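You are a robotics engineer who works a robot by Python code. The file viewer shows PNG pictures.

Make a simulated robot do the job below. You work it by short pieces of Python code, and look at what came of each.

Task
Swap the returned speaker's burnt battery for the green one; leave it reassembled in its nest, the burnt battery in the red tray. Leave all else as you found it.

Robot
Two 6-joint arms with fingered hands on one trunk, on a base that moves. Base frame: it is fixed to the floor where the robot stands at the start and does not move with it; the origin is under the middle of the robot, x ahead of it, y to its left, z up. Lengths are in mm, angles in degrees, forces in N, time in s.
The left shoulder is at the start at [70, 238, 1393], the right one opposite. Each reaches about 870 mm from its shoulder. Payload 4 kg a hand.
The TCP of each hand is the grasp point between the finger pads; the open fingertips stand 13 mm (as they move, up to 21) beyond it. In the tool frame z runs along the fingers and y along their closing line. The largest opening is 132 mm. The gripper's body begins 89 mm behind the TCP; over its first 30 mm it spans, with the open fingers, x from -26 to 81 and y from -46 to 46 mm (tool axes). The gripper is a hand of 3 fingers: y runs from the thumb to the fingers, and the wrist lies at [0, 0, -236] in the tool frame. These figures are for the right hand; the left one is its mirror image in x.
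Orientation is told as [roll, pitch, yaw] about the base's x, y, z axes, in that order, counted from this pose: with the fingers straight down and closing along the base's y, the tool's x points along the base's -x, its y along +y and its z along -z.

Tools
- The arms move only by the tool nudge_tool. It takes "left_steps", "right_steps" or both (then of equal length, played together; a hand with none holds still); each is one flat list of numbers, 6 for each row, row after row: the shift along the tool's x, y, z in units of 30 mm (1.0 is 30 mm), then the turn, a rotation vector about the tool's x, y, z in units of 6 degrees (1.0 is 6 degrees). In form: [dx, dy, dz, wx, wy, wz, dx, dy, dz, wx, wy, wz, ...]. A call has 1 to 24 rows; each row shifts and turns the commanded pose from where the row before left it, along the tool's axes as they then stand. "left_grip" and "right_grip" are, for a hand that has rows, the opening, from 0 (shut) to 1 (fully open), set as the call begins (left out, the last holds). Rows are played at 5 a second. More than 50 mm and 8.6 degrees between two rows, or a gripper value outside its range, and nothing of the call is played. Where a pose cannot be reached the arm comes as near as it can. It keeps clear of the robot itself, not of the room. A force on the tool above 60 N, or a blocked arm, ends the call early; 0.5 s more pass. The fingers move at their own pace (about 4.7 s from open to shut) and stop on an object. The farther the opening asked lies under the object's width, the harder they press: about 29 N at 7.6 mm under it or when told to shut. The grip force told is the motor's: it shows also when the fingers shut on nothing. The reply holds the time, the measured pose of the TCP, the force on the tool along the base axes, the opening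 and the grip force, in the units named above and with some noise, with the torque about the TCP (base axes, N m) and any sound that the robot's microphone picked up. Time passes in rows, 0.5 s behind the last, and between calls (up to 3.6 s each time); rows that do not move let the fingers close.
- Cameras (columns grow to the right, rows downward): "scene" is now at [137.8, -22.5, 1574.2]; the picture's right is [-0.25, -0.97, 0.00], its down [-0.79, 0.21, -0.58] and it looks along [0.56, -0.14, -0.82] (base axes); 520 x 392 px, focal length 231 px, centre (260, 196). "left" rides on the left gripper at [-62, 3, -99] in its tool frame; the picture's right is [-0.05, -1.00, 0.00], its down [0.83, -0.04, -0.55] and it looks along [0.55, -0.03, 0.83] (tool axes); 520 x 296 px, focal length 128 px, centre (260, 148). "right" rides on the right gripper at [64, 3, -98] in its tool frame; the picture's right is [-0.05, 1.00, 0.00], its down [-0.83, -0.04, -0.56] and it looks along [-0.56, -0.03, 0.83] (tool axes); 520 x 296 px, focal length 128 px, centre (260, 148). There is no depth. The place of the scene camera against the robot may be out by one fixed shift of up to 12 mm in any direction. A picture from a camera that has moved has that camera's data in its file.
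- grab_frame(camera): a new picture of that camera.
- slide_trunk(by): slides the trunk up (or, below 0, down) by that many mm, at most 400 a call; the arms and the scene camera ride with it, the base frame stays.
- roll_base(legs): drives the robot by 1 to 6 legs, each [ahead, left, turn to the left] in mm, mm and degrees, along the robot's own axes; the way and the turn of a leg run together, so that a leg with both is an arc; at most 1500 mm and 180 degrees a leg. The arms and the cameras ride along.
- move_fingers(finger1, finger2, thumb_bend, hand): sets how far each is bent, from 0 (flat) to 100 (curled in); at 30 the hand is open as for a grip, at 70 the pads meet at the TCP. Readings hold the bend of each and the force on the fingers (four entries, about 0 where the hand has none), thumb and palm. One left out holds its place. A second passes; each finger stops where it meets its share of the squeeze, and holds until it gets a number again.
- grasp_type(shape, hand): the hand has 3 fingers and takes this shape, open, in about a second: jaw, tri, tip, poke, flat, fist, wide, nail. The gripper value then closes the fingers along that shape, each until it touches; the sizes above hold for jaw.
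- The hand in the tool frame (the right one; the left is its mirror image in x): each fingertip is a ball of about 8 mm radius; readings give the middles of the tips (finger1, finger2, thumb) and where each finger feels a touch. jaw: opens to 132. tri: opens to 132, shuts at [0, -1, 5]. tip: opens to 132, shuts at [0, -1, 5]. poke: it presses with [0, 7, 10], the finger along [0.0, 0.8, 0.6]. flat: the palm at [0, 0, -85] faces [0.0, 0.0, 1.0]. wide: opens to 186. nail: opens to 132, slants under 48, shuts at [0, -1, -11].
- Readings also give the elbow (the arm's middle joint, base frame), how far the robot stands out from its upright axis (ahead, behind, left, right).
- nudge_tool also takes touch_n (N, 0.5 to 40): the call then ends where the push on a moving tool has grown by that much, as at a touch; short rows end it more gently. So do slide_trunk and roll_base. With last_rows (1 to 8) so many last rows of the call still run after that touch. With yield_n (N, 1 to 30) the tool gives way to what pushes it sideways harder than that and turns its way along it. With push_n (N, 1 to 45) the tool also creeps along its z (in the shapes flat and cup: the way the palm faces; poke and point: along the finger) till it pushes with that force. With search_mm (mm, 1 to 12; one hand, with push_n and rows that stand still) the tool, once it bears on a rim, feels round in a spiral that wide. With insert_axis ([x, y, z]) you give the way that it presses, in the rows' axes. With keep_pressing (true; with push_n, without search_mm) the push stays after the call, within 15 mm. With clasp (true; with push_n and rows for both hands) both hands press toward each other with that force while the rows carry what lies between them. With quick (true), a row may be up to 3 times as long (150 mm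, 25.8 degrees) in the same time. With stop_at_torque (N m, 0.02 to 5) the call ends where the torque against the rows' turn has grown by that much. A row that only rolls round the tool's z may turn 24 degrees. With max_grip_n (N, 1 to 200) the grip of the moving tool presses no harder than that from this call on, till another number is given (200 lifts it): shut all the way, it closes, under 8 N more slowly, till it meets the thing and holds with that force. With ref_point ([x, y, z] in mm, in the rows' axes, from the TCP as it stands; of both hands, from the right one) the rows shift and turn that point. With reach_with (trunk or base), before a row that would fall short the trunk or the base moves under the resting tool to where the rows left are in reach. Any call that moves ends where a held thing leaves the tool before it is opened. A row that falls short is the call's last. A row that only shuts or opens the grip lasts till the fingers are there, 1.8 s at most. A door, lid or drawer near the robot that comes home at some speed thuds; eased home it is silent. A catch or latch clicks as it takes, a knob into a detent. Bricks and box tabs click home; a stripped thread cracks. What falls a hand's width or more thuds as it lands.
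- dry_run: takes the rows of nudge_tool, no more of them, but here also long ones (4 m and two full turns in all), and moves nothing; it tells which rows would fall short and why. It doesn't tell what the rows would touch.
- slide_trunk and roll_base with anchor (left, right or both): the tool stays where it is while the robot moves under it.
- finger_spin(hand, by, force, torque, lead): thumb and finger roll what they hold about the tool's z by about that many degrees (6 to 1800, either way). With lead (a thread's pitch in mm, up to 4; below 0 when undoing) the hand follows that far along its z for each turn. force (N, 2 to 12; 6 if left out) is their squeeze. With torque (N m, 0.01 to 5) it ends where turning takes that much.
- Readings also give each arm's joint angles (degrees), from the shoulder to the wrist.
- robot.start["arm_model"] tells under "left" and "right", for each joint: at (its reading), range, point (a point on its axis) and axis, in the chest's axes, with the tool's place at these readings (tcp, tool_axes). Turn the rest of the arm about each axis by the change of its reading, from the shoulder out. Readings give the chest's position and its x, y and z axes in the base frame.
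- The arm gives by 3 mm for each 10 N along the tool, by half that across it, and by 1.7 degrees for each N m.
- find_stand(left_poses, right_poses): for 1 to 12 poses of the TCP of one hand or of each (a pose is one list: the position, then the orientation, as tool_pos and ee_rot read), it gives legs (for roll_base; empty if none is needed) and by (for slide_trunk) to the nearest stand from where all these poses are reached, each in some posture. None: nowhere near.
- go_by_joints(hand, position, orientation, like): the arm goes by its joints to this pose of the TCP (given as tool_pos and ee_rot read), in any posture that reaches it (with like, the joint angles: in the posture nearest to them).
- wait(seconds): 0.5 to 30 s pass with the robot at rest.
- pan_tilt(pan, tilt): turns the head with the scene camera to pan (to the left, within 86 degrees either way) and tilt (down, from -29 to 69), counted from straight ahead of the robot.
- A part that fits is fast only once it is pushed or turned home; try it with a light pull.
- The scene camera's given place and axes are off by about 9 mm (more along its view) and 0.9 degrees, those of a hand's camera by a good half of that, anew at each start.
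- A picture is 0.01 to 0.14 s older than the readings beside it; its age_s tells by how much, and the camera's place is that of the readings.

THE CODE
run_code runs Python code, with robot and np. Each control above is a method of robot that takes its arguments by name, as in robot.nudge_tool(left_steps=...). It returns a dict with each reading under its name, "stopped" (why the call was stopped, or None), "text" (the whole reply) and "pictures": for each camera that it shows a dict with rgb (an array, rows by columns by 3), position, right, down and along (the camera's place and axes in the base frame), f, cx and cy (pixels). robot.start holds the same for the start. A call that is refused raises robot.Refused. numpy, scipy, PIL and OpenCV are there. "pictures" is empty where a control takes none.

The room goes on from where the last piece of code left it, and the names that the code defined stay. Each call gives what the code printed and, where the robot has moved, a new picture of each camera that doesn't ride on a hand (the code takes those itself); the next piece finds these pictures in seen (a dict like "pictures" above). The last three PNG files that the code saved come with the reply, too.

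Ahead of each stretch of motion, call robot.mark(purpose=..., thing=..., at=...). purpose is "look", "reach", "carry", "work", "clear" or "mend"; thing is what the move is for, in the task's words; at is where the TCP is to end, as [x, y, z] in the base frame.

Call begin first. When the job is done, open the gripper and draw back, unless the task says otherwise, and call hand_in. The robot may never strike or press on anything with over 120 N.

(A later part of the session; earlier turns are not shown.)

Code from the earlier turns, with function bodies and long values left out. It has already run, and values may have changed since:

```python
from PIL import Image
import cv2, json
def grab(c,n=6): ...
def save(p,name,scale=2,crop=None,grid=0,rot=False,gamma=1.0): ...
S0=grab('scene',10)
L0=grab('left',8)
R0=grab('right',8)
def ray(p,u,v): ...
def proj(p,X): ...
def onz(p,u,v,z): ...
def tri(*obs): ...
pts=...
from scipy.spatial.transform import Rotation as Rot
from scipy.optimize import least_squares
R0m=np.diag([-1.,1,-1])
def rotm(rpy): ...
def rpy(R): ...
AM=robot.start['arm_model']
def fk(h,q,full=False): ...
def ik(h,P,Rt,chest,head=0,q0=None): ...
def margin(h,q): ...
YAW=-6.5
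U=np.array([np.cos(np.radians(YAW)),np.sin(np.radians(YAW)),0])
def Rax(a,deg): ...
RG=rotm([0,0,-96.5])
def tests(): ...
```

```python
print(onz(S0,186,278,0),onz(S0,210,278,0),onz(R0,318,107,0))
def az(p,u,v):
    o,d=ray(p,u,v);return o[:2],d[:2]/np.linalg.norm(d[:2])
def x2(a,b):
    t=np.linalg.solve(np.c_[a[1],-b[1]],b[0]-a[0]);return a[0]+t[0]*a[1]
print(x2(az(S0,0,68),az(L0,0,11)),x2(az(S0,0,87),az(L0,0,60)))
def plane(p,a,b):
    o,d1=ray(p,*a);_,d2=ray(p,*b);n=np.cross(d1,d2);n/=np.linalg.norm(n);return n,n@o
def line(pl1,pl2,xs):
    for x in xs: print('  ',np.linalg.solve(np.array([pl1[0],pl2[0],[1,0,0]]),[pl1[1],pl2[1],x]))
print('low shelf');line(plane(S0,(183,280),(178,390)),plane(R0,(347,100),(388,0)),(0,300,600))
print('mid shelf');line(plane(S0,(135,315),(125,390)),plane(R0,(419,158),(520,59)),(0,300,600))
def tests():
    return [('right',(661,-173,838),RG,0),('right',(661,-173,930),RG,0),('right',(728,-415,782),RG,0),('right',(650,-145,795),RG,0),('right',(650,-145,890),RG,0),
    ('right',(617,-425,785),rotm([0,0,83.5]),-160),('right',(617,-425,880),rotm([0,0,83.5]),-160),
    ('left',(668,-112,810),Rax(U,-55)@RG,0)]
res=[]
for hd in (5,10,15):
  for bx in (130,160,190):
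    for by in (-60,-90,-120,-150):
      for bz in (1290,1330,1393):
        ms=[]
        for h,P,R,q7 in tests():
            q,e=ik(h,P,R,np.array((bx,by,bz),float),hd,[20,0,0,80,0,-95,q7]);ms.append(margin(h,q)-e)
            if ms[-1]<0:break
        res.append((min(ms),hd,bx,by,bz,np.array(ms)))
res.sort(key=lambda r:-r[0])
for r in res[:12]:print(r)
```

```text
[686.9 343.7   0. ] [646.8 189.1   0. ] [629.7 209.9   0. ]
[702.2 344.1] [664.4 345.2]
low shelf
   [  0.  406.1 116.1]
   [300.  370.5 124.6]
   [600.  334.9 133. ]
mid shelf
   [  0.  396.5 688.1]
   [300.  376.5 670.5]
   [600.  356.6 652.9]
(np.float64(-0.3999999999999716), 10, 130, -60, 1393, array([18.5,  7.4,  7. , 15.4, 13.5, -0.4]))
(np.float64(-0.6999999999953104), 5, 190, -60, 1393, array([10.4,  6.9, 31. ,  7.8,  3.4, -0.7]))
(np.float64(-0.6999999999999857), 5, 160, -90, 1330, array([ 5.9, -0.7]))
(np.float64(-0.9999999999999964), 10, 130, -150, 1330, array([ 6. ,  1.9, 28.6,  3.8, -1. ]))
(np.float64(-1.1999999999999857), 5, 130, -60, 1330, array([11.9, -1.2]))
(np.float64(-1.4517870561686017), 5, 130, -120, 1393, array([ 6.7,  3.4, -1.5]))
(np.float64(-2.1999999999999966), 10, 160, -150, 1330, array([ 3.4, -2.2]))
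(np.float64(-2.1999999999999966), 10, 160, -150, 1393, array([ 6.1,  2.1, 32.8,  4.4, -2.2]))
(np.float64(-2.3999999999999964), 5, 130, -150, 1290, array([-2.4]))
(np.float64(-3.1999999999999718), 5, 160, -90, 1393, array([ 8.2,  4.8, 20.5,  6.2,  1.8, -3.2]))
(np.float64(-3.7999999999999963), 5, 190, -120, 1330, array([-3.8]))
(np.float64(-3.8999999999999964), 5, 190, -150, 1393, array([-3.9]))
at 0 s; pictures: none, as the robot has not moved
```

```python
def tests():
    T=[('right',(661,-173,838),RG,0),('right',(661,-173,930),RG,0),('right',(728,-415,782),RG,0),('right',(650,-145,795),RG,0),('right',(650,-145,890),RG,0),
    ('right',(617,-425,785),rotm([0,0,83.5]),-160),('right',(617,-425,860),rotm([0,0,83.5]),-160),
    ('left',(668,-112,810),Rax(U,-55)@RG,0),('left',(668,-112,810),Rax(U,-45)@RG,0)]
    return T
for chest,hd in [((175,-105,1330),10),((175,-80,1330),8),((190,-90,1340),10),((190,-70,1340),8)]:
    print(chest,hd)
    for h,P,R,q7 in tests():
        q,e=ik(h,P,R,np.array(chest,float),hd,[30,0,0,70,0,-100,q7]);print('  ',h,P,q,e,round(margin(h,q),1))
    for t in (35,45):
      for dz in (0,-120,-200):
        R=Rax([np.sin(np.radians(25)),-np.cos(np.radians(25)),0],t)@rotm([0,0,-65])
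        q,e=ik('right',(875,50,805),R,np.array(chest,float)+[0,0,dz],hd);print('   tray',t,dz,q,e)
```

```text
(175, -105, 1330) 10
   right (661, -173, 838) [  10.4  -14.8    0.    92.5  -14.9 -103.    15.8] 0.0 8.2
   right (661, -173, 930) [  13.6  -19.4    0.   103.6  -21.6 -115.    11.3] 11.0 0.0
   right (728, -415, 782) [ 16.2  21.4   0.   71.3  20.5 -88.8   9.8] 0.0 26.2
   right (650, -145, 795) [  9.  -17.8   0.   85.3 -17.7 -94.7  17.9] 0.0 5.2
   right (650, -145, 890) [  11.2  -22.5    0.    99.   -23.5 -109.6   12.9] 0.0 0.5
   right (617, -425, 785) [  -6.8   29.7    0.    96.9   29.5  -89.4 -160.1] 0.0 11.9
   right (617, -425, 860) [  -7.    38.3    0.   108.4   38.4  -97.6 -152.1] 0.0 17.4
   left (668, -112, 810) [ 33.7 -14.    0.   33.2  43.4 -80.9 -20.1] 0.0 9.0
   left (668, -112, 810) [ 28.7 -17.7   0.   46.2  29.3 -83.5 -12.2] 0.0 5.3
   tray 35 0 [ 51.2 -20.7   0.   10.8 -22.6 -29.   13.6] 18.7
   tray 35 -120 [ 44.2 -23.    0.   44.3 -15.6 -56.3   0.7] 12.3
   tray 35 -200 [ 47.3 -23.    0.   53.9 -11.9 -69.3  -2.5] 27.0
   tray 45 0 [ 47.8 -20.4   0.   10.8 -34.1 -17.4  23.5] 7.2
   tray 45 -120 [ 35.2 -23.    0.   54.2 -14.2 -47.   -4.2] 18.1
   tray 45 -200 [ 38.3 -23.    0.   64.2 -10.  -60.5  -7.7] 34.9
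(175, -80, 1330) 8
   right (661, -173, 838) [  10.7  -13.3    0.    92.6  -13.4 -103.3   13.9] 0.0 9.7
   right (661, -173, 930) [  13.7  -17.7    0.   103.6  -19.9 -115.     9.6] 13.2 0.0
   right (728, -415, 782) [ 18.7  21.5   0.   67.6  20.3 -87.9   6.5] 0.0 27.1
   right (650, -145, 795) [  9.  -16.6   0.   85.8 -16.4 -95.1  15.7] 0.0 6.4
   right (650, -145, 890) [  11.4  -20.9    0.    99.4  -21.9 -110.2   11. ] 0.0 2.1
   right (617, -425, 785) [  -4.7   30.4    0.    94.1   30.3  -89.  -163.4] 0.0 8.6
   right (617, -425, 860) [  -5.    38.8    0.   105.6   39.1  -97.3 -155.7] 0.0 16.3
   left (668, -112, 810) [ 31.6 -14.8   0.   36.6  42.8 -80.  -17.9] 0.0 8.2
   left (668, -112, 810) [ 27.4 -18.6   0.   47.9  28.6 -82.3 -10.4] 0.0 4.4
   tray 35 0 [ 51.1 -20.5   0.   10.8 -20.1 -28.9   9.7] 14.5
   tray 35 -120 [ 42.4 -23.    0.   47.3 -14.1 -57.5  -2.7] 11.9
   tray 35 -200 [ 45.9 -23.    0.   56.4 -10.7 -70.4  -5.3] 26.5
   tray 45 0 [ 47.7 -20.1   0.   10.8 -29.  -16.7  17.2] 2.9
   tray 45 -120 [ 33.7 -23.    0.   56.6 -12.2 -48.1  -7.8] 16.7
   tray 45 -200 [ 37.  -23.    0.   66.4  -8.5 -61.6 -10.5] 33.4
(190, -90, 1340) 10
   right (661, -173, 838) [   7.   -13.3    0.    95.4  -13.5 -102.4   15.2] 0.0 9.7
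   right (661, -173, 930) [  10.1  -17.8    0.   107.   -20.1 -115.    10.6] 9.8 0.0
   right (728, -415, 782) [ 13.1  23.4   0.   72.5  22.8 -87.2   9.6] 0.0 27.8
   right (650, -145, 795) [  5.6 -16.6   0.   88.2 -16.6 -94.   17. ] 0.0 6.4
   right (650, -145, 890) [   7.6  -21.4    0.   102.3  -22.5 -109.2   11.8] 0.0 1.6
   right (617, -425, 785) [ -10.1   32.4    0.    97.    31.9  -85.9 -159.7] 0.0 12.3
   right (617, -425, 860) [ -11.5   42.6    0.   108.9   41.7  -92.7 -150.8] 0.0 21.2
   left (668, -112, 810) [ 30.2 -15.4   0.   36.4  41.8 -80.3 -19.7] 0.0 7.6
   left (668, -112, 810) [ 25.6 -19.3   0.   48.3  27.5 -82.5 -12.3] 0.0 3.7
   tray 35 0 [ 49.8 -20.    0.   10.8 -22.8 -28.2  13.4] 6.7
   tray 35 -120 [ 37.9 -23.    0.   53.1 -15.4 -58.7  -2.5] 12.8
   tray 35 -200 [ 41.5 -23.    0.   62.2 -12.  -71.7  -5.2] 28.0
   tray 45 0 [ 39.3 -20.    0.   23.8 -26.7 -21.3  12.8] 0.0
   tray 45 -120 [ 29.8 -23.    0.   61.1 -13.4 -48.4  -7.1] 17.3
   tray 45 -200 [ 33.1 -23.    0.   70.9  -9.6 -62.  -10.2] 34.7
(190, -70, 1340) 8
   right (661, -173, 838) [   7.5  -12.4    0.    95.   -12.6 -102.5   13.4] 0.0 10.6
   right (661, -173, 930) [  10.5  -16.8    0.   106.6  -19.  -115.     9. ] 10.8 0.0
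   right (728, -415, 782) [ 15.7  22.9   0.   69.1  22.1 -86.6   6.5] 0.0 28.4
   right (650, -145, 795) [  5.8 -15.9   0.   88.1 -15.8 -94.2  15. ] 0.0 7.1
   right (650, -145, 890) [   7.9  -20.4    0.   102.2  -21.5 -109.5   10. ] 0.0 2.6
   right (617, -425, 785) [  -7.8   32.2    0.    94.5   32.   -86.1 -163.1] 0.0 8.9
   right (617, -425, 860) [  -9.1   41.9    0.   106.4   41.4  -93.3 -154.7] 0.0 17.3
   left (668, -112, 810) [ 28.3 -15.8   0.   39.4  41.5 -79.5 -17.9] 0.0 7.2
   left (668, -112, 810) [ 24.3 -19.7   0.   50.   27.2 -81.6 -10.7] 0.0 3.3
   tray 35 0 [ 49.7 -20.1   0.   10.8 -20.7 -28.    9.9] 4.9
   tray 35 -120 [ 37.3 -23.    0.   54.  -13.9 -59.1  -5.2] 14.1
   tray 35 -200 [ 41.  -23.    0.   62.9 -10.7 -72.1  -7.5] 29.3
   tray 45 0 [ 37.6 -20.1   0.   26.7 -21.8 -22.2   6. ] 0.0
   tray 45 -120 [ 29.2 -23.    0.   61.9 -11.4 -48.9 -10.2] 17.7
   tray 45 -200 [ 32.6 -23.    0.   71.7  -7.9 -62.6 -12.6] 35.1
at 0 s; pictures: none, as the robot has not moved
```

```python
def show(r,h='right'):
    print('t',r['time'],'stop',r['stopped'],'| pos',r[h+'_tool_pos'],'rot',r[h+'_ee_rot'],'F',r[h+'_contact_force'],'T',r[h+'_torque'],'gap',r[h+'_finger_gap'],'gf',r[h+'_grip_force'],'ff',r[h+'_finger forces'])
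    known=set(robot.start.keys())
    for k in r:
        if k not in known: print('    ',k,':',r[k])
robot.mark(purpose='reach',thing='returned speaker',at=[600,-258,938])
r=robot.roll_base(legs=[[183,-90,9]]);ST=r
print(r['text'])
S1=grab('scene',8);L1=grab('left',8);R1=grab('right',8)
save(L1,'l.png',2,grid=20);save(R1,'r.png',2,grid=20)
```

```text
time: 2.3
left_tool_pos: [780.1, 120.9, 997.4]
left_ee_rot: [0.0, 0.1, 9.3]
left_contact_force: [-0.3, 0.4, -0.7]
left_torque: [0.0, -0.02, 0.04]
left_finger_gap: 131.7
left_grip_force: 0.0
left_shape: jaw
left_bend: [30.0, 30.0, 30.0]
left_finger forces: [0.0, 0.1, 0.0, 0.0, 0.0, 0.0]
left_fingertips: [[-11.0, 74.3, 4.8], [11.5, 73.8, 5.1], [0.6, -74.4, 3.9]]
left_joint angles: [42.8, -16.2, 0.0, 60.6, -12.2, -104.2, 98.1]
left_elbow: [461.1, 120.7, 1186.9]
right_tool_pos: [600.6, -256.3, 937.8]
right_ee_rot: [0.1, 0.1, 9.2]
right_contact_force: [-0.5, 0.4, -0.4]
right_torque: [0.01, -0.02, 0.02]
right_finger_gap: 131.8
right_grip_force: 0.1
right_shape: jaw
right_bend: [30.0, 30.0, 30.0]
right_finger forces: [0.1, 0.1, 0.0, 0.0, 0.0, 0.0]
right_fingertips: [[12.1, 74.4, 5.4], [-12.0, 74.1, 3.9], [0.3, -75.2, 4.6]]
right_joint angles: [-4.6, 2.1, 0.0, 119.2, 2.4, -114.5, -88.8]
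right_elbow: [304.0, -307.3, 1069.9]
trunk travel left (down, up): [-839.0, 101.0]
robot x, y, heading: [188.7, -73.4, 9.4]
stands out: [700.0, 267.0, 305.0, 331.0]
chest position: [194.7, -74.2, 1392.5]
chest axes: [[0.987, 0.161, -0.0028], [-0.161, 0.987, 0.0006], [0.0028, -0.0001, 1.0]]
head pan, tilt: [-14.5, 54.7]
at 2 s; pictures: scene, l.png, r.png
```

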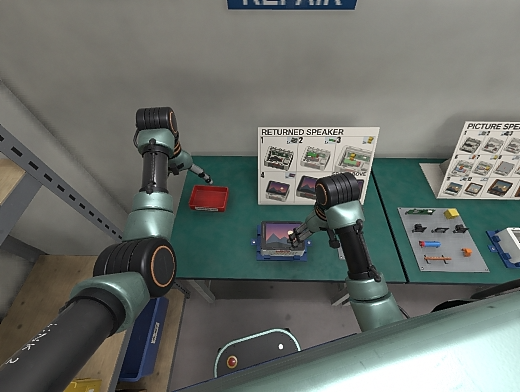

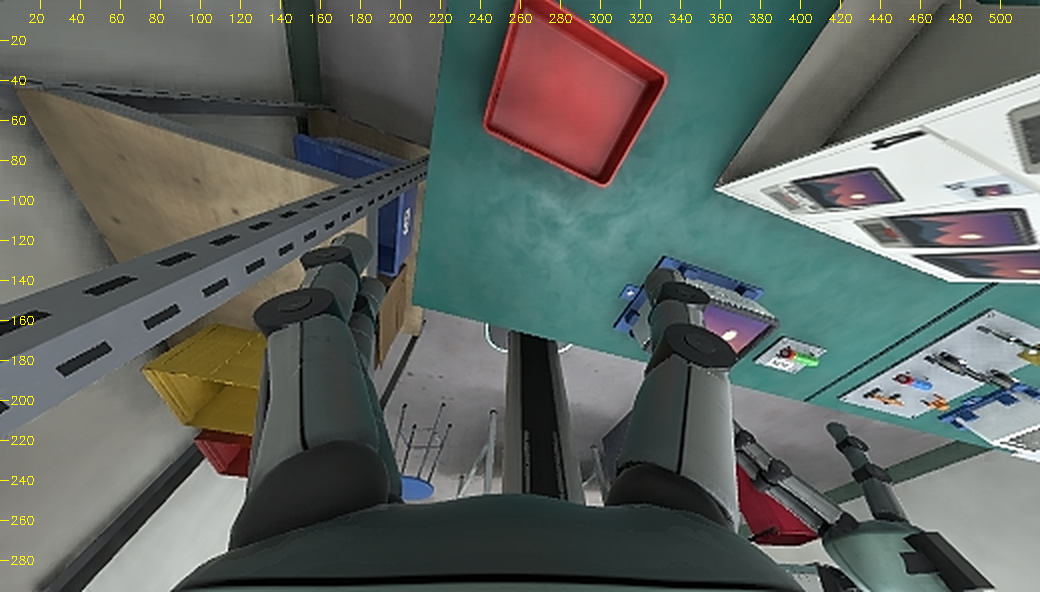

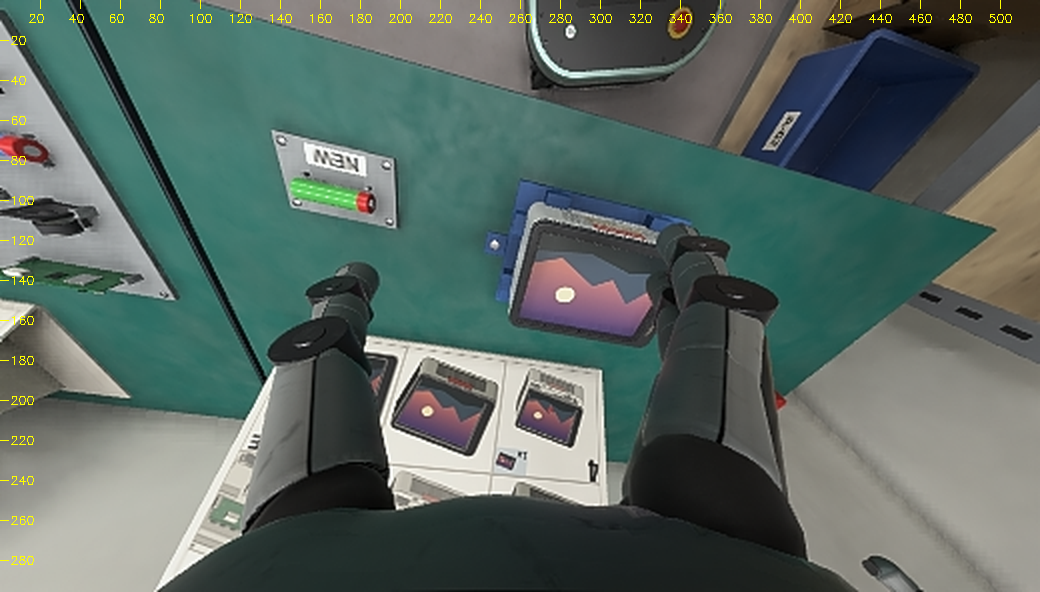

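```python
save(S1,'s.png',10,(255,122,383,210))
save(R1,'r.png',10,(236,80,356,180),grid=10,gamma=0.8)
save(R1,'r2.png',8,(175,165,310,255),rot=True)
```

```text
at 2 s; pictures: s.png, r.png, r2.png
```

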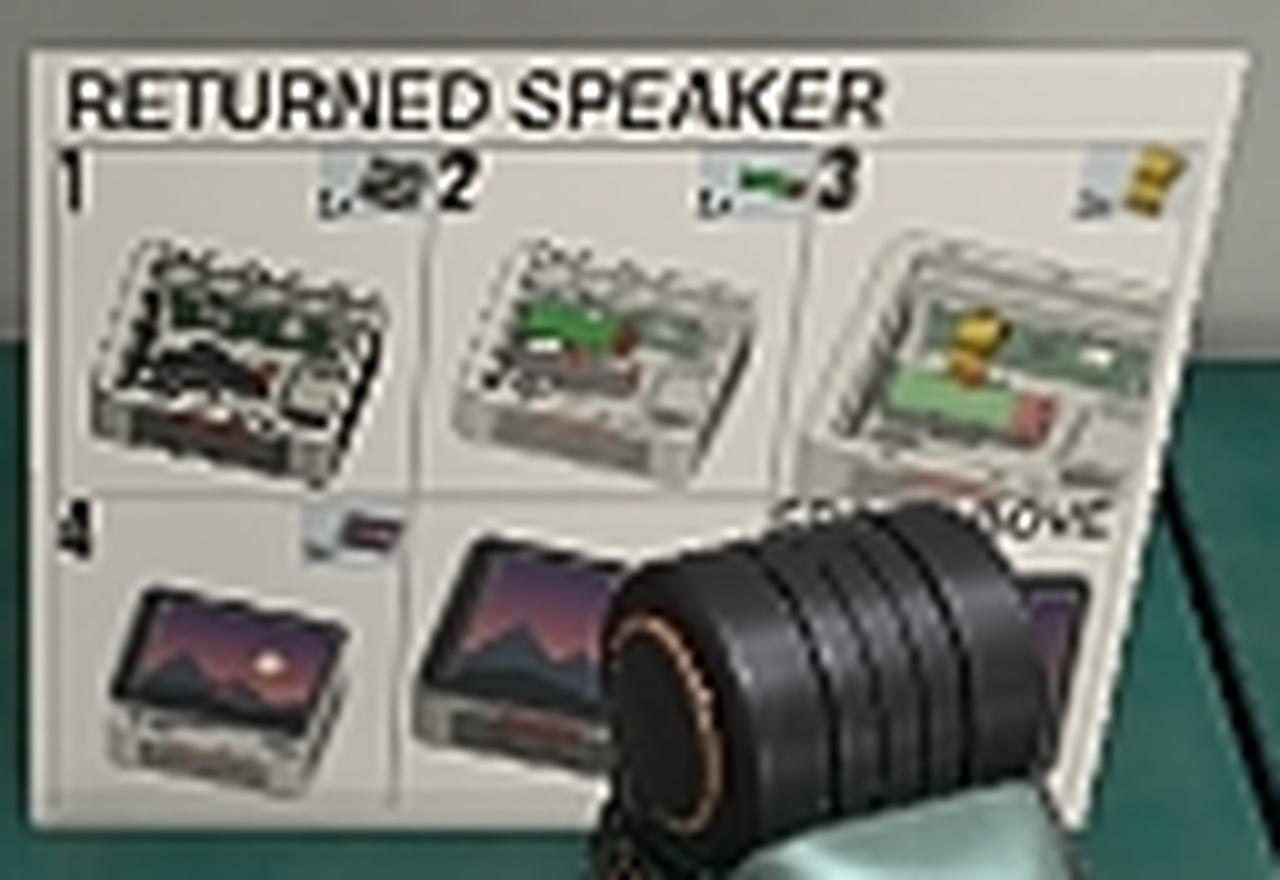

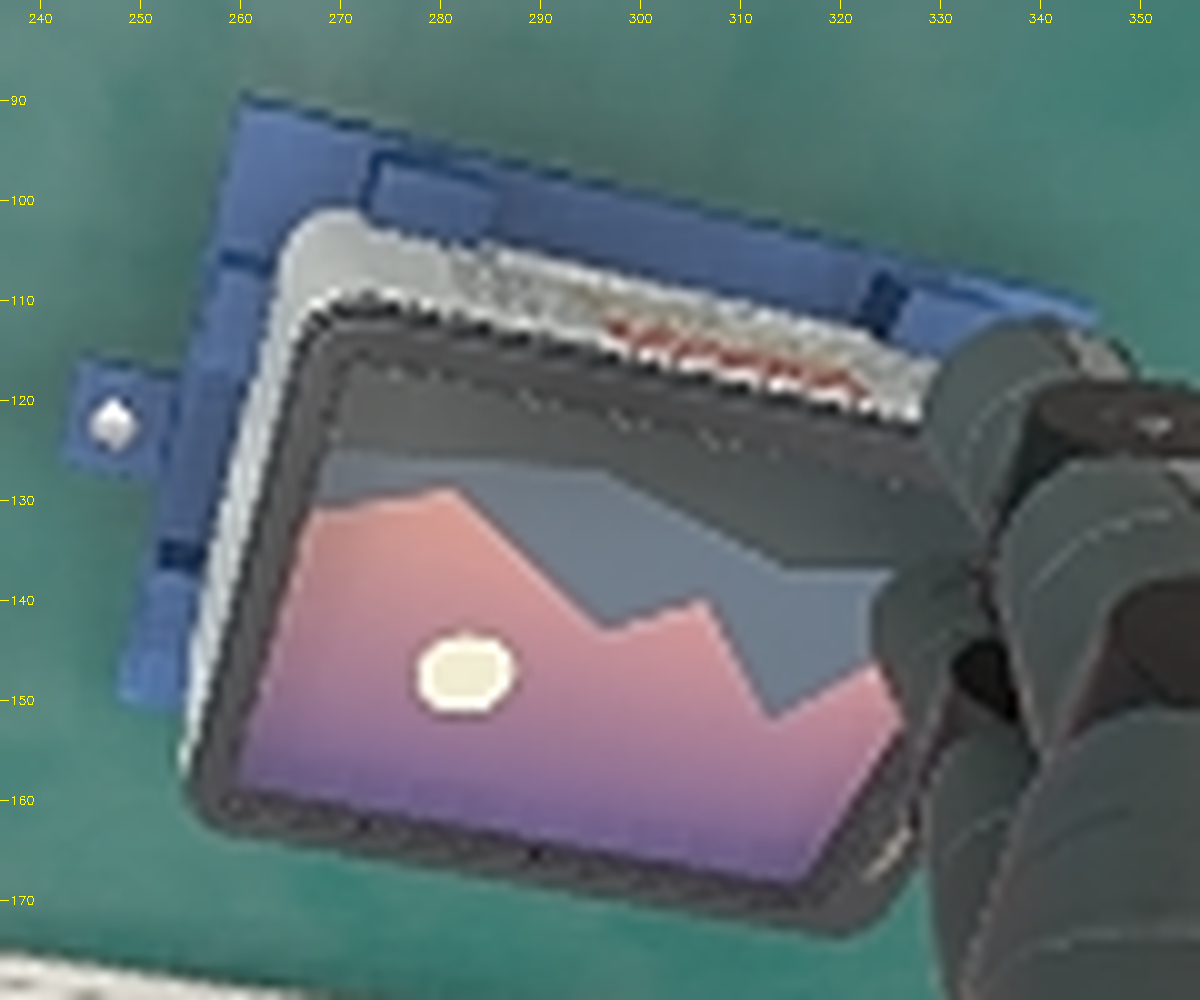

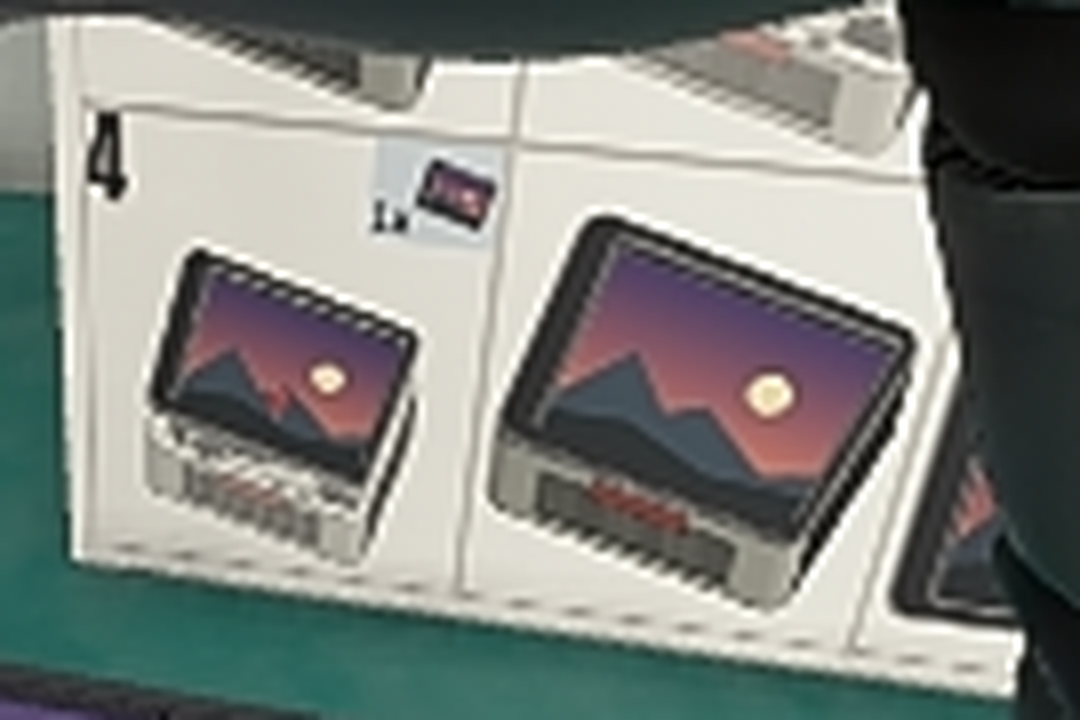

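```python
def pose(h,r=None):
    r=r or ST
    return np.array(r[h+'_tool_pos'],float),rotm(r[h+'_ee_rot'])
def rows_from(P,R,poses):
    out=[]
    for P2,R2 in poses:
        out+=list(R.T@(P2-P)/30)+list(np.degrees(Rot.from_matrix(R.T@R2).as_rotvec())/6)
        P,R=P2,R2
    return [float(x) for x in out]
def plan(P,R,wps,v=30,w=7,n=None,smooth=0):
    pts=[(np.array(P,float),R)]+[(np.array(p,float),r) for p,r in wps]
    L=[max(np.linalg.norm(b[0]-a[0])/v,np.degrees(Rot.from_matrix(a[1].T@b[1]).magnitude())/w,1e-6) for a,b in zip(pts,pts[1:])]
    c=np.r_[0,np.cumsum(L)];n=n or max(1,int(np.ceil(c[-1])))
    def at(s):
        s=min(max(s,0),c[-1]);i=min(np.searchsorted(c,s,side='right')-1,len(L)-1);f=(s-c[i])/L[i];a,b=pts[i],pts[i+1]
        return a[0]+f*(b[0]-a[0]),a[1]@Rot.from_rotvec(f*Rot.from_matrix(a[1].T@b[1]).as_rotvec()).as_matrix()
    out=[]
    for k in range(1,n+1):
        s=c[-1]*k/n;p,r=at(s)
        hw=min(smooth,s,c[-1]-s)
        if hw>0:p=np.mean([at(s+d)[0] for d in np.linspace(-hw,hw,9)],0)
        out.append((p,r))
    return out
def go(h,wps,v=30,w=7,n=None,smooth=0,grip=None,still=0,dry=False,quiet=False,**kw):
    global ST
    P,R=pose(h);ps=plan(P,R,wps,v,w,n,smooth);rows=rows_from(P,R,ps)+[0.]*6*still
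    a={h+'_steps':rows}
    if dry: print(len(rows)//6,robot.dry_run(**a)['text'][:600]);return ps
    if grip is not None:a[h+'_grip']=grip
    ST=robot.nudge_tool(**a,**kw)
    if not quiet: show(ST,h)
    return ST
def rel(h,d,n=1,still=0,grip=None,**kw):
    global ST
    P,R=pose(h);row=list(R.T@np.array(d,float)/30/n)+[0,0,0]
    a={h+'_steps':[float(x) for x in row*n+[0]*6*still]}
    if grip is not None:a[h+'_grip']=grip
    ST=robot.nudge_tool(**a,**kw);show(ST,h);return ST
go('right',[((632,-213,932),rotm([0,0,-48])),((661,-173,900),RG)],dry=True)
robot.mark(purpose='reach',thing='speaker cover',at=[661,-173,844])
go('right',[((632,-213,932),rotm([0,0,-48]))],w=8)
R2=grab('right',8)
save(R2,'r.png',2,grid=20)
```

```text
16 right hand would fall short: row 13, 14, 15, 16 (row 13: the arm would meet the robot's body; short by 8.0 mm and 7.0 degrees; the last pose is in reach with the trunk moved by 100.0 mm; with reach_with the robot looks for a place from which the rows are in reach)
right fingertips at the last pose, as now bent (base frame): [[736.0, -169.0, 895.0], [733.0, -193.0, 895.0], [586.0, -164.0, 896.0]]
t 4.8 stop None | pos [631.5, -211.6, 932.1] rot [0.1, -0.1, -48.0] F [0.2, -1.0, -0.9] T [0.01, -0.02, 0.0] gap 131.8 gf 0.0 ff [0.1, 0.0, 0.1, 0.1, 0.1, 0.0]
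     right joints allow a turn about the tool's z of : [200.0, -130.0]
at 5 s; pictures: scene, r.png
```

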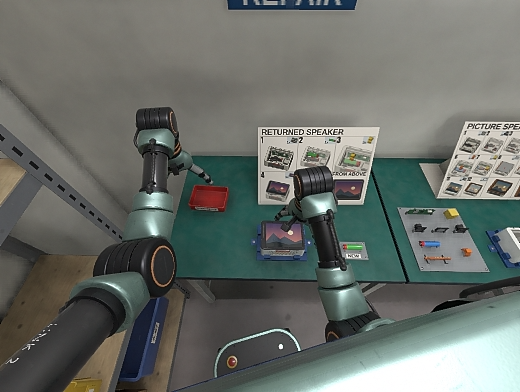

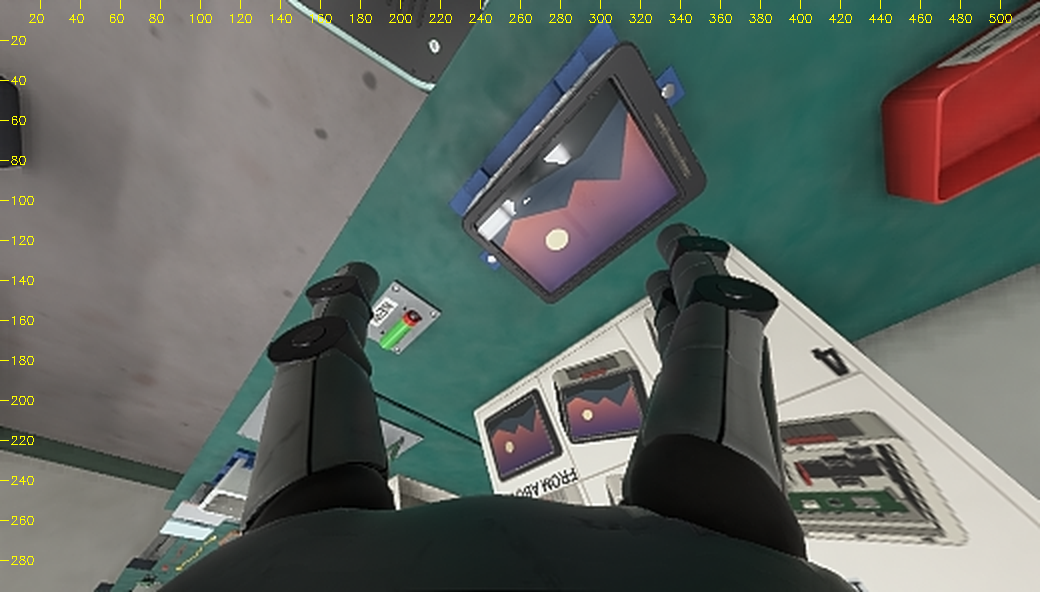

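```python
print(ST['right_joint angles'],ST['right_elbow'],ST['chest position'])
def dry(h,P2,R2_):
    P,R=pose(h);t=robot.dry_run(**{h+'_steps':rows_from(P,R,plan(P,R,[(P2,R2_)],v=40,w=8.5))})['text'].split('\n')[0]
    q,e=ik(h,P2,R2_,np.array(ST['chest position']),ST['robot x, y, heading'][2],ST[h+'_joint angles'])
    print(np.array(P2),q,e,'\n   ',t)
for P in [(661,-173,900),(661,-173,870),(661,-173,844),(650,-145,795),(650,-145,850),(650,-145,880),(680,-173,900),(700,-145,900),(728,-415,782)]:
    dry('right',P,RG)
poses=[[661,-173,900,0,0,-96.5],[661,-173,844,0,0,-96.5],[650,-145,795,0,0,-96.5],[650,-145,885,0,0,-96.5],[728,-415,782,0,0,-96.5],[617,-425,785,0,0,83.5]]
print(robot.find_stand(right_poses=poses)['text'])
def rect(p,O,ex,ey,w,h,s,name=None,gamma=1,grid=0):
    xs=(np.arange(int(w*s))+.5)/s;ys=(np.arange(int(h*s))+.5)/s
    X=np.array(O,float)+xs[None,:,None]*np.array(ex)+ys[:,None,None]*np.array(ey)
    uv=(proj(p,X)-.5).astype(np.float32)
    a=cv2.remap(np.asarray(p['rgb'],np.float32),uv[...,0],uv[...,1],cv2.INTER_CUBIC).clip(0,255)
    a=(255*(a/255)**gamma).astype(np.uint8)
    if name:Image.fromarray(a).save(name)
    return a
BL=tri((R1,302,184),(R2,366,121.5),(L1,358,94));print(BL)
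TL=tri((S0,232,96),(S1,257.6,126.8));print(TL)
save(R2,'r.png',9,(380,160,500,285),rot=True)
```

```text
[1.3, -7.8, 0.0, 111.5, -8.4, -112.4, -35.8] [328.9, -249.4, 1075.0] [194.3, -73.8, 1392.5]
[ 661 -173  900] [   6.3  -12.     0.    98.4  -12.3 -104.6   14.1] 0.0 
    right hand would fall short: row 3, 4, 5, 6 (row 3: the arm would meet the robot's body; short by 5.0 mm and 4.0 degrees; the last pose is in reach with the trunk moved by 100.0 mm; with reach_with the robot looks for a place from which the rows are in reach)
[ 661 -173  870] [  5.7 -11.    0.   93.8 -11.1 -99.5  15.2] 0.0 
    right hand would fall short: row 4, 5, 6 (row 4: the arm would meet the robot's body; short by 13.0 mm and 8.0 degrees; the last pose is in reach with the trunk moved by 50.0 mm; with reach_with the robot looks for a place from which the rows are in reach)
[ 661 -173  844] [  5.5 -10.3   0.   89.3 -10.2 -95.   16. ] 0.0 
    right hand would fall short: row 5, 6 (row 5: the arm would meet the robot's body; short by 7.0 mm and 3.0 degrees; the last pose is in reach with the trunk moved by 50.0 mm; with reach_with the robot looks for a place from which the rows are in reach)
[ 650 -145  795] [  5.4 -13.2   0.   79.7 -13.1 -85.5  18.2] 0.0 
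    right hand would fall short: row 2, 3, 4, 5, 6 (row 2: the arm would meet the robot's body; short by 14.0 mm and 4.0 degrees; no clear posture reaches the last pose from here; it does with the base 71.0 mm ahead and 71.0 to the left; it does with the tool turned by [2.0, 15.0, 0.0] degrees about the base axes; with reach_with the robot looks for a place from which the rows are in reach)
[ 650 -145  850] [  4.5 -15.4   0.   90.4 -15.4 -95.   15.8] 0.0 
    right hand would fall short: row 2, 3, 4, 5, 6 (row 2: the arm would meet the robot's body; short by 14.0 mm and 6.0 degrees; no clear posture reaches the last pose from here; it does with the base 71.0 mm ahead and 71.0 to the left; it does with the tool turned by [12.0, 9.0, 0.0] degrees about the base axes; with reach_with the robot looks for a place from which the rows are in reach)
[ 650 -145  880] [   4.7  -16.8    0.    95.4  -16.9 -100.    14.3] 0.0 
    right hand would fall short: row 2, 3, 4, 5, 6 (row 2: the arm would meet the robot's body; short by 13.0 mm and 7.0 degrees; no clear posture reaches the last pose from here; it does with the base 71.0 mm ahead and 71.0 to the left; it does with the tool turned by [12.0, 9.0, 0.0] degrees about the base axes; with reach_with the robot looks for a place from which the rows are in reach)
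[ 680 -173  900] [   9.7  -10.6    0.    94.4  -10.7 -104.1   15.1] 0.0 
    right hand would fall short: row 4, 5, 6 (row 4: the arm would meet the robot's body; short by 6.0 mm and 4.0 degrees; the last pose is in reach with the trunk moved by 50.0 mm; with reach_with the robot looks for a place from which the rows are in reach)
[ 700 -145  900] [  14.2  -13.4    0.    87.7  -13.3 -102.1   16.4] 0.0 
    right hand would fall short: row 2, 3, 4, 5, 6 (row 2: the arm would meet the robot's body; short by 8.0 mm and 4.0 degrees; no clear posture reaches the last pose from here; it does with the base 71.0 mm ahead and 71.0 to the left; it does with the tool turned by [2.0, 15.0, 0.0] degrees about the base axes; with reach_with the robot looks for a place from which the rows are in reach)
[ 728 -415  782] [ 15.7  21.6   0.   59.4  21.3 -77.3   4.8] 0.0 
    every row is in reach
legs: [[75.0, 0.0, 0.0], [0.0, 0.0, 15.0]]
by: 0.0
(array([ 828.1, -102.3,  777.7]), [array([0.1, 1. ]), array([-1.3,  0.1]), array([-1. ,  0.2])])
(array([ 990.1, -128.1, 1052.3]), [array([-0.3, -0.1]), array([0.3, 0.1])])
at 5 s; pictures: scene, r.png
```

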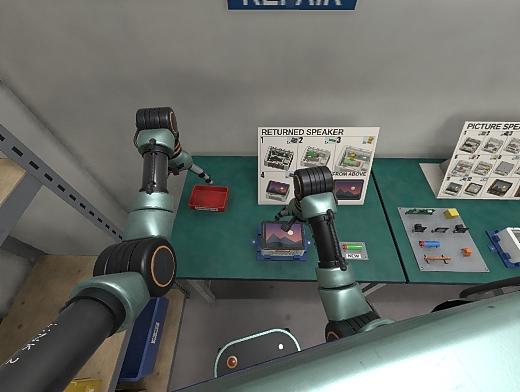

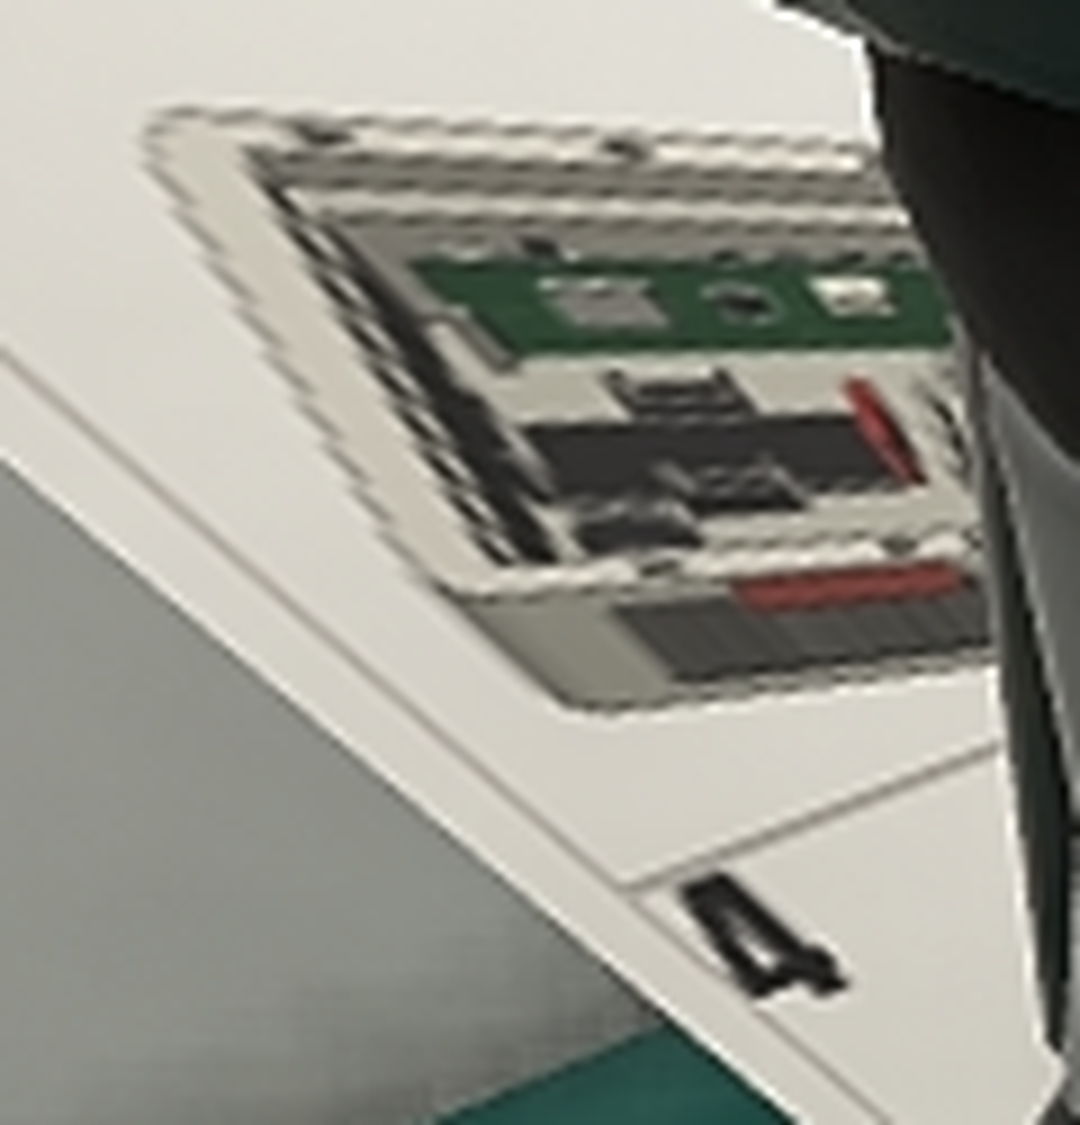

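```python
def fkw(h,q):
    Rc=np.array(ST['chest axes']).T;u,_,vt=np.linalg.svd(Rc);Rc=u@vt
    p,r=fk(h,q);u,_,vt=np.linalg.svd(r);return Rc@p+np.array(ST['chest position']),Rc@u@vt
def okq(h,q):
    P2,R2_=fkw(h,q);P,R=pose(h)
    ps=plan(P,R,[(P2,R2_)],v=40,w=8.5)
    t=robot.dry_run(**{h+'_steps':rows_from(P,R,ps)})['text'].split('\n')[0]
    return t
for h in ('right','left'):
  for q1 in (5,15,25,35,45,55):
    last=None
    for q2 in (-6,-8,-10,-12,-14,-16,-18,-20,-22):
        t=okq(h,[q1,q2,0,max(95-q1,45),q2,-95,ST[h+'_joint angles'][6]])
        if not t.startswith('every'):break
        last=q2
    print(h,q1,last,t[:110])
```

```text
right 5 -8 right hand would fall short: row 3 (row 3: the arm would meet the robot's body; short by 18.0 mm and 1.0 degre
right 15 -8 right hand would fall short: row 3 (row 3: the arm would meet the robot's body; short by 39.0 mm and 2.0 degre
right 25 -8 right hand would fall short: row 3, 4 (row 3: the arm would meet the robot's body; short by 35.0 mm and 2.0 de
right 35 -8 right hand would fall short: row 3, 4, 5 (row 3: the arm would meet the robot's body; short by 37.0 mm and 2.0
right 45 -8 right hand would fall short: row 3, 4, 5, 6 (row 3: the arm would meet the robot's body; short by 37.0 mm and 
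right 55 -8 right hand would fall short: row 3, 4, 5, 6, 7, 8 (row 3: the arm would meet the robot's body; short by 36.0 m
left 5 None left hand would fall short: row 1, 2, 3, 4, 5, 6, 7 (row 1: the arm would meet the robot's body; short by 9.0 
left 15 -6 left hand would fall short: row 2, 3, 4, 5, 6 (row 2: the arm would meet the robot's body; short by 17.0 mm an
left 25 -10 left hand would fall short: row 2, 3, 4 (row 2: the arm would meet the robot's body; short by 14.0 mm and 0.0 
left 35 -14 left hand would fall short: row 1, 2 (row 1: the arm would meet the robot's body; short by 11.0 mm and 0.0 deg
left 45 -16 left hand would fall short: row 1 (row 1: the arm would meet the robot's body; short by 16.0 mm and 3.0 degree
left 55 -18 left hand would fall short: row 2, 3 (row 2: the arm would meet the robot's body; short by 11.0 mm and 2.0 deg
at 5 s; pictures: scene
```

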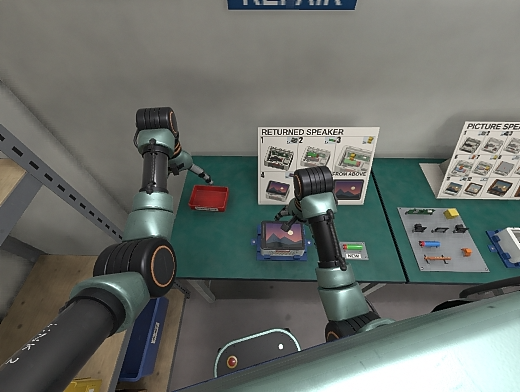

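```python
import re
def lim(h,q1,q4):
    q0=np.array(ST[h+'_joint angles']);qa=np.array([q1,-4,0,q4,-4,-95,q0[6]])
    qm=q0.copy();qm[1]=-4
    qs=[q0+(qm-q0)*k/3 for k in (1,2,3)]+[qm+(qa-qm)*k/11 for k in range(1,12)]
    q2s=np.arange(-5.8,-23,-1.8)
    for q2 in q2s:
        q=qa.copy();q[1]=q2;q[4]=q2;qs.append(q)
    P,R=fkw(h,q0)
    t=robot.dry_run(**{h+'_steps':rows_from(P,R,[fkw(h,q) for q in qs])})['text'].split('\n')[0]
    m=re.search(r'row (\d+)',t)
    return (qs[int(m.group(1))-1][:4] if m else None),t[:150]
for h in ('right','left'):
  for q1,q4 in ((-5,100),(5,90),(15,80),(25,70),(35,60),(45,50),(55,45),(15,50),(30,40)):
    print(h,q1,q4,*lim(h,q1,q4))
```

```text
right -5 100 [ -5.  -11.2   0.  100. ] right hand would fall short: row 18, 19, 20, 21, 22, 23, 24 (row 18: the arm would meet the robot's body; short by 5.0 mm and 0.0 degrees; no clear po
right 5 90 [  5.  -11.2   0.   90. ] right hand would fall short: row 18, 19, 20, 21, 22, 23, 24 (row 18: the arm would meet the robot's body; short by 8.0 mm and 0.0 degrees; no clear po
right 15 80 [ 15.  -11.2   0.   80. ] right hand would fall short: row 18, 19, 20, 21, 22, 23, 24 (row 18: the arm would meet the robot's body; short by 11.0 mm and 0.0 degrees; no clear p
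right 25 70 [ 25. -13.   0.  70.] right hand would fall short: row 19, 20, 21, 22, 23, 24 (row 19: the arm would meet the robot's body; short by 9.0 mm and 0.0 degrees; no clear postur
right 35 60 [ 35.  -16.6   0.   60. ] right hand would fall short: row 21, 22, 23, 24 (row 21: the arm would meet the robot's body; short by 13.0 mm and 1.0 degrees; no clear posture reach
right 45 50 [ 45.  -18.4   0.   50. ] right hand would fall short: row 22, 23, 24 (row 22: the arm would meet the robot's body; short by 6.0 mm and 0.0 degrees; the last pose is in reach w
right 55 45 [ 55. -22.   0.  45.] right hand would fall short: row 24 (row 24: the arm would meet the robot's body; short by 14.0 mm and 1.0 degrees; the last pose is in reach with the
right 15 50 [ 15.  -11.2   0.   50. ] right hand would fall short: row 18, 19, 20, 21, 22, 23, 24 (row 18: the arm would meet the robot's body; short by 13.0 mm and 1.0 degrees; no clear p
right 30 40 [ 30.  -14.8   0.   40. ] right hand would fall short: row 20, 21, 22, 23, 24 (row 20: the arm would meet the robot's body; short by 12.0 mm and 1.0 degrees; no clear posture r
left -5 100 [ -5.  -11.2   0.  100. ] left hand would fall short: row 18, 19, 20, 21, 22, 23, 24 (row 18: the arm would meet the robot's body; short by 5.0 mm and 0.0 degrees; no clear pos
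left 5 90 [  5.  -11.2   0.   90. ] left hand would fall short: row 18, 19, 20, 21, 22, 23, 24 (row 18: the arm would meet the robot's body; short by 7.0 mm and 0.0 degrees; no clear pos
left 15 80 [ 15.  -11.2   0.   80. ] left hand would fall short: row 18, 19, 20, 21, 22, 23, 24 (row 18: the arm would meet the robot's body; short by 11.0 mm and 0.0 degrees; no clear po
left 25 70 [ 25. -13.   0.  70.] left hand would fall short: row 19, 20, 21, 22, 23, 24 (row 19: the arm would meet the robot's body; short by 9.0 mm and 0.0 degrees; no clear posture
left 35 60 [ 35.  -16.6   0.   60. ] left hand would fall short: row 21, 22, 23, 24 (row 21: the arm would meet the robot's body; short by 13.0 mm and 1.0 degrees; no clear posture reache
left 45 50 [ 45.  -18.4   0.   50. ] left hand would fall short: row 22, 23, 24 (row 22: the arm would meet the robot's body; short by 6.0 mm and 0.0 degrees; the last pose is in reach wi
left 55 45 [ 55. -22.   0.  45.] left hand would fall short: row 24 (row 24: the arm would meet the robot's body; short by 16.0 mm and 1.0 degrees; the last pose is in reach with the 
left 15 50 [ 15.  -11.2   0.   50. ] left hand would fall short: row 18, 19, 20, 21, 22, 23, 24 (row 18: the arm would meet the robot's body; short by 13.0 mm and 1.0 degrees; no clear po
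left 30 40 [ 30.  -14.8   0.   40. ] left hand would fall short: row 20, 21, 22, 23, 24 (row 20: the arm would meet the robot's body; short by 12.0 mm and 1.0 degrees; no clear posture re
at 5 s; pictures: scene
```

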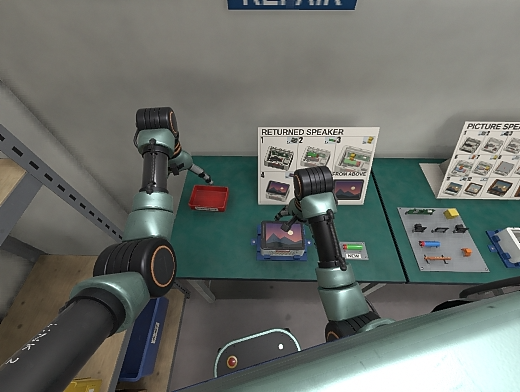

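```python
def margin(h,q):
    rg=np.array(AM[h]['range']);m=np.minimum(q-rg[:,0],rg[:,1]-q);m[2]=99;m[3]=min(m[3],(q[3]-22)/4)
    m[1]=2*(q[1]-np.interp(q[0],[15,25,30,35,45,55,65],[-9.6,-11.7,-13.4,-15,-17.6,-20.2,-22]));return m.min()
def tests(opt):
    ya,yb=(83.5,-96.5) if opt==0 else (-96.5,83.5)
    q7=lambda y:-160 if y>0 else 0
    return [('right',(661,-173,844),RG,0),('right',(661,-173,890),RG,0),('right',(728,-415,782),RG,0),('right',(655,-153,795),RG,0),('right',(655,-153,885),RG,0),
    ('right',(655,-153,795),rotm([0,0,yb]),q7(yb)),('right',(655,-153,870),rotm([0,0,yb]),q7(yb)),
    ('right',(617,-425,785),rotm([0,0,ya]),q7(ya)),
    ('left',(668,-112,810),Rax(U,-60)@RG,0)]
def score(x,opt,pr=False):
    ms=[]
    for h,P,R,q7 in tests(opt):
        q,e=ik(h,P,R,np.array(x[:3]),x[3],[25,0,0,70,0,-95,q7]);ms.append(margin(h,q)-e/2)
        if pr:print('  ',h,P,q,e,round(ms[-1],1))
    return -min(ms)
from scipy.optimize import minimize
for opt in (0,1):
    x0=np.array([150,-30,1290,4.])
    s=minimize(score,x0,args=(opt,),method='Nelder-Mead',options=dict(maxfev=130,initial_simplex=np.vstack([x0,x0+np.diag([30,25,30,4])])))
    print(opt,s.x,-s.fun);score(s.x,opt,True)
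```

```text
0 [ 154.9   -8.9 1311.2    4.3] -0.5499999999999858
   right (661, -173, 844) [  15.7   -5.9    0.    91.7   -5.9 -107.6   10.7] 0.0 7.4
   right (661, -173, 890) [  17.9   -6.5    0.    97.1   -6.8 -115.    10. ] 1.1 -0.5
   right (728, -415, 782) [ 29.9  23.3   0.   52.8  20.1 -85.3  -3. ] 0.0 7.7
   right (655, -153, 795) [ 13.7  -8.5   0.   85.1  -8.3 -99.   11.6] 0.0 2.3
   right (655, -153, 885) [  16.9  -10.3    0.    97.2  -10.7 -114.1    9.5] 0.0 -0.5
   right (655, -153, 795) [ 13.7  -8.5   0.   85.1  -8.3 -99.   11.6] 0.0 2.3
   right (655, -153, 870) [  16.1  -10.     0.    95.5  -10.3 -111.7    9.8] 0.0 -0.3
   right (617, -425, 785) [   3.8   34.     0.    84.7   33.9  -89.5 -172. ] 0.9 -0.4
   left (668, -112, 810) [ 40.6 -16.6   0.   20.1  51.1 -71.4 -21.4] 0.0 -0.5
1 [ 148.2    6.1 1307.3    2.2] 0.15084428502628366
   right (661, -173, 844) [  18.3   -6.2    0.    88.9   -6.2 -107.3    8.8] 0.0 7.7
   right (661, -173, 890) [  20.5   -6.8    0.    94.2   -7.  -114.8    8.1] 0.0 0.2
   right (728, -415, 782) [ 35.9  21.3   0.   44.8  17.2 -83.2  -6.4] 0.0 5.7
   right (655, -153, 795) [ 16.2  -8.7   0.   82.4  -8.4 -98.8   9.8] 0.0 2.4
   right (655, -153, 885) [  19.3  -10.4    0.    94.4  -10.7 -113.8    7.8] 0.0 0.2
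   right (655, -153, 795) [  16.2   -8.7    0.    82.4   -8.4  -98.8 -170.2] 0.0 1.8
   right (655, -153, 870) [  18.5  -10.1    0.    92.8  -10.3 -111.4 -171.8] 0.0 0.2
   right (617, -425, 785) [  8.9  31.6   0.   80.2  31.2 -90.7   3.6] 0.0 14.6
   left (668, -112, 810) [ 39.8 -16.2   0.   22.6  51.3 -71.1 -19.3] 0.0 0.2
at 5 s; pictures: none, as the robot has not moved
```

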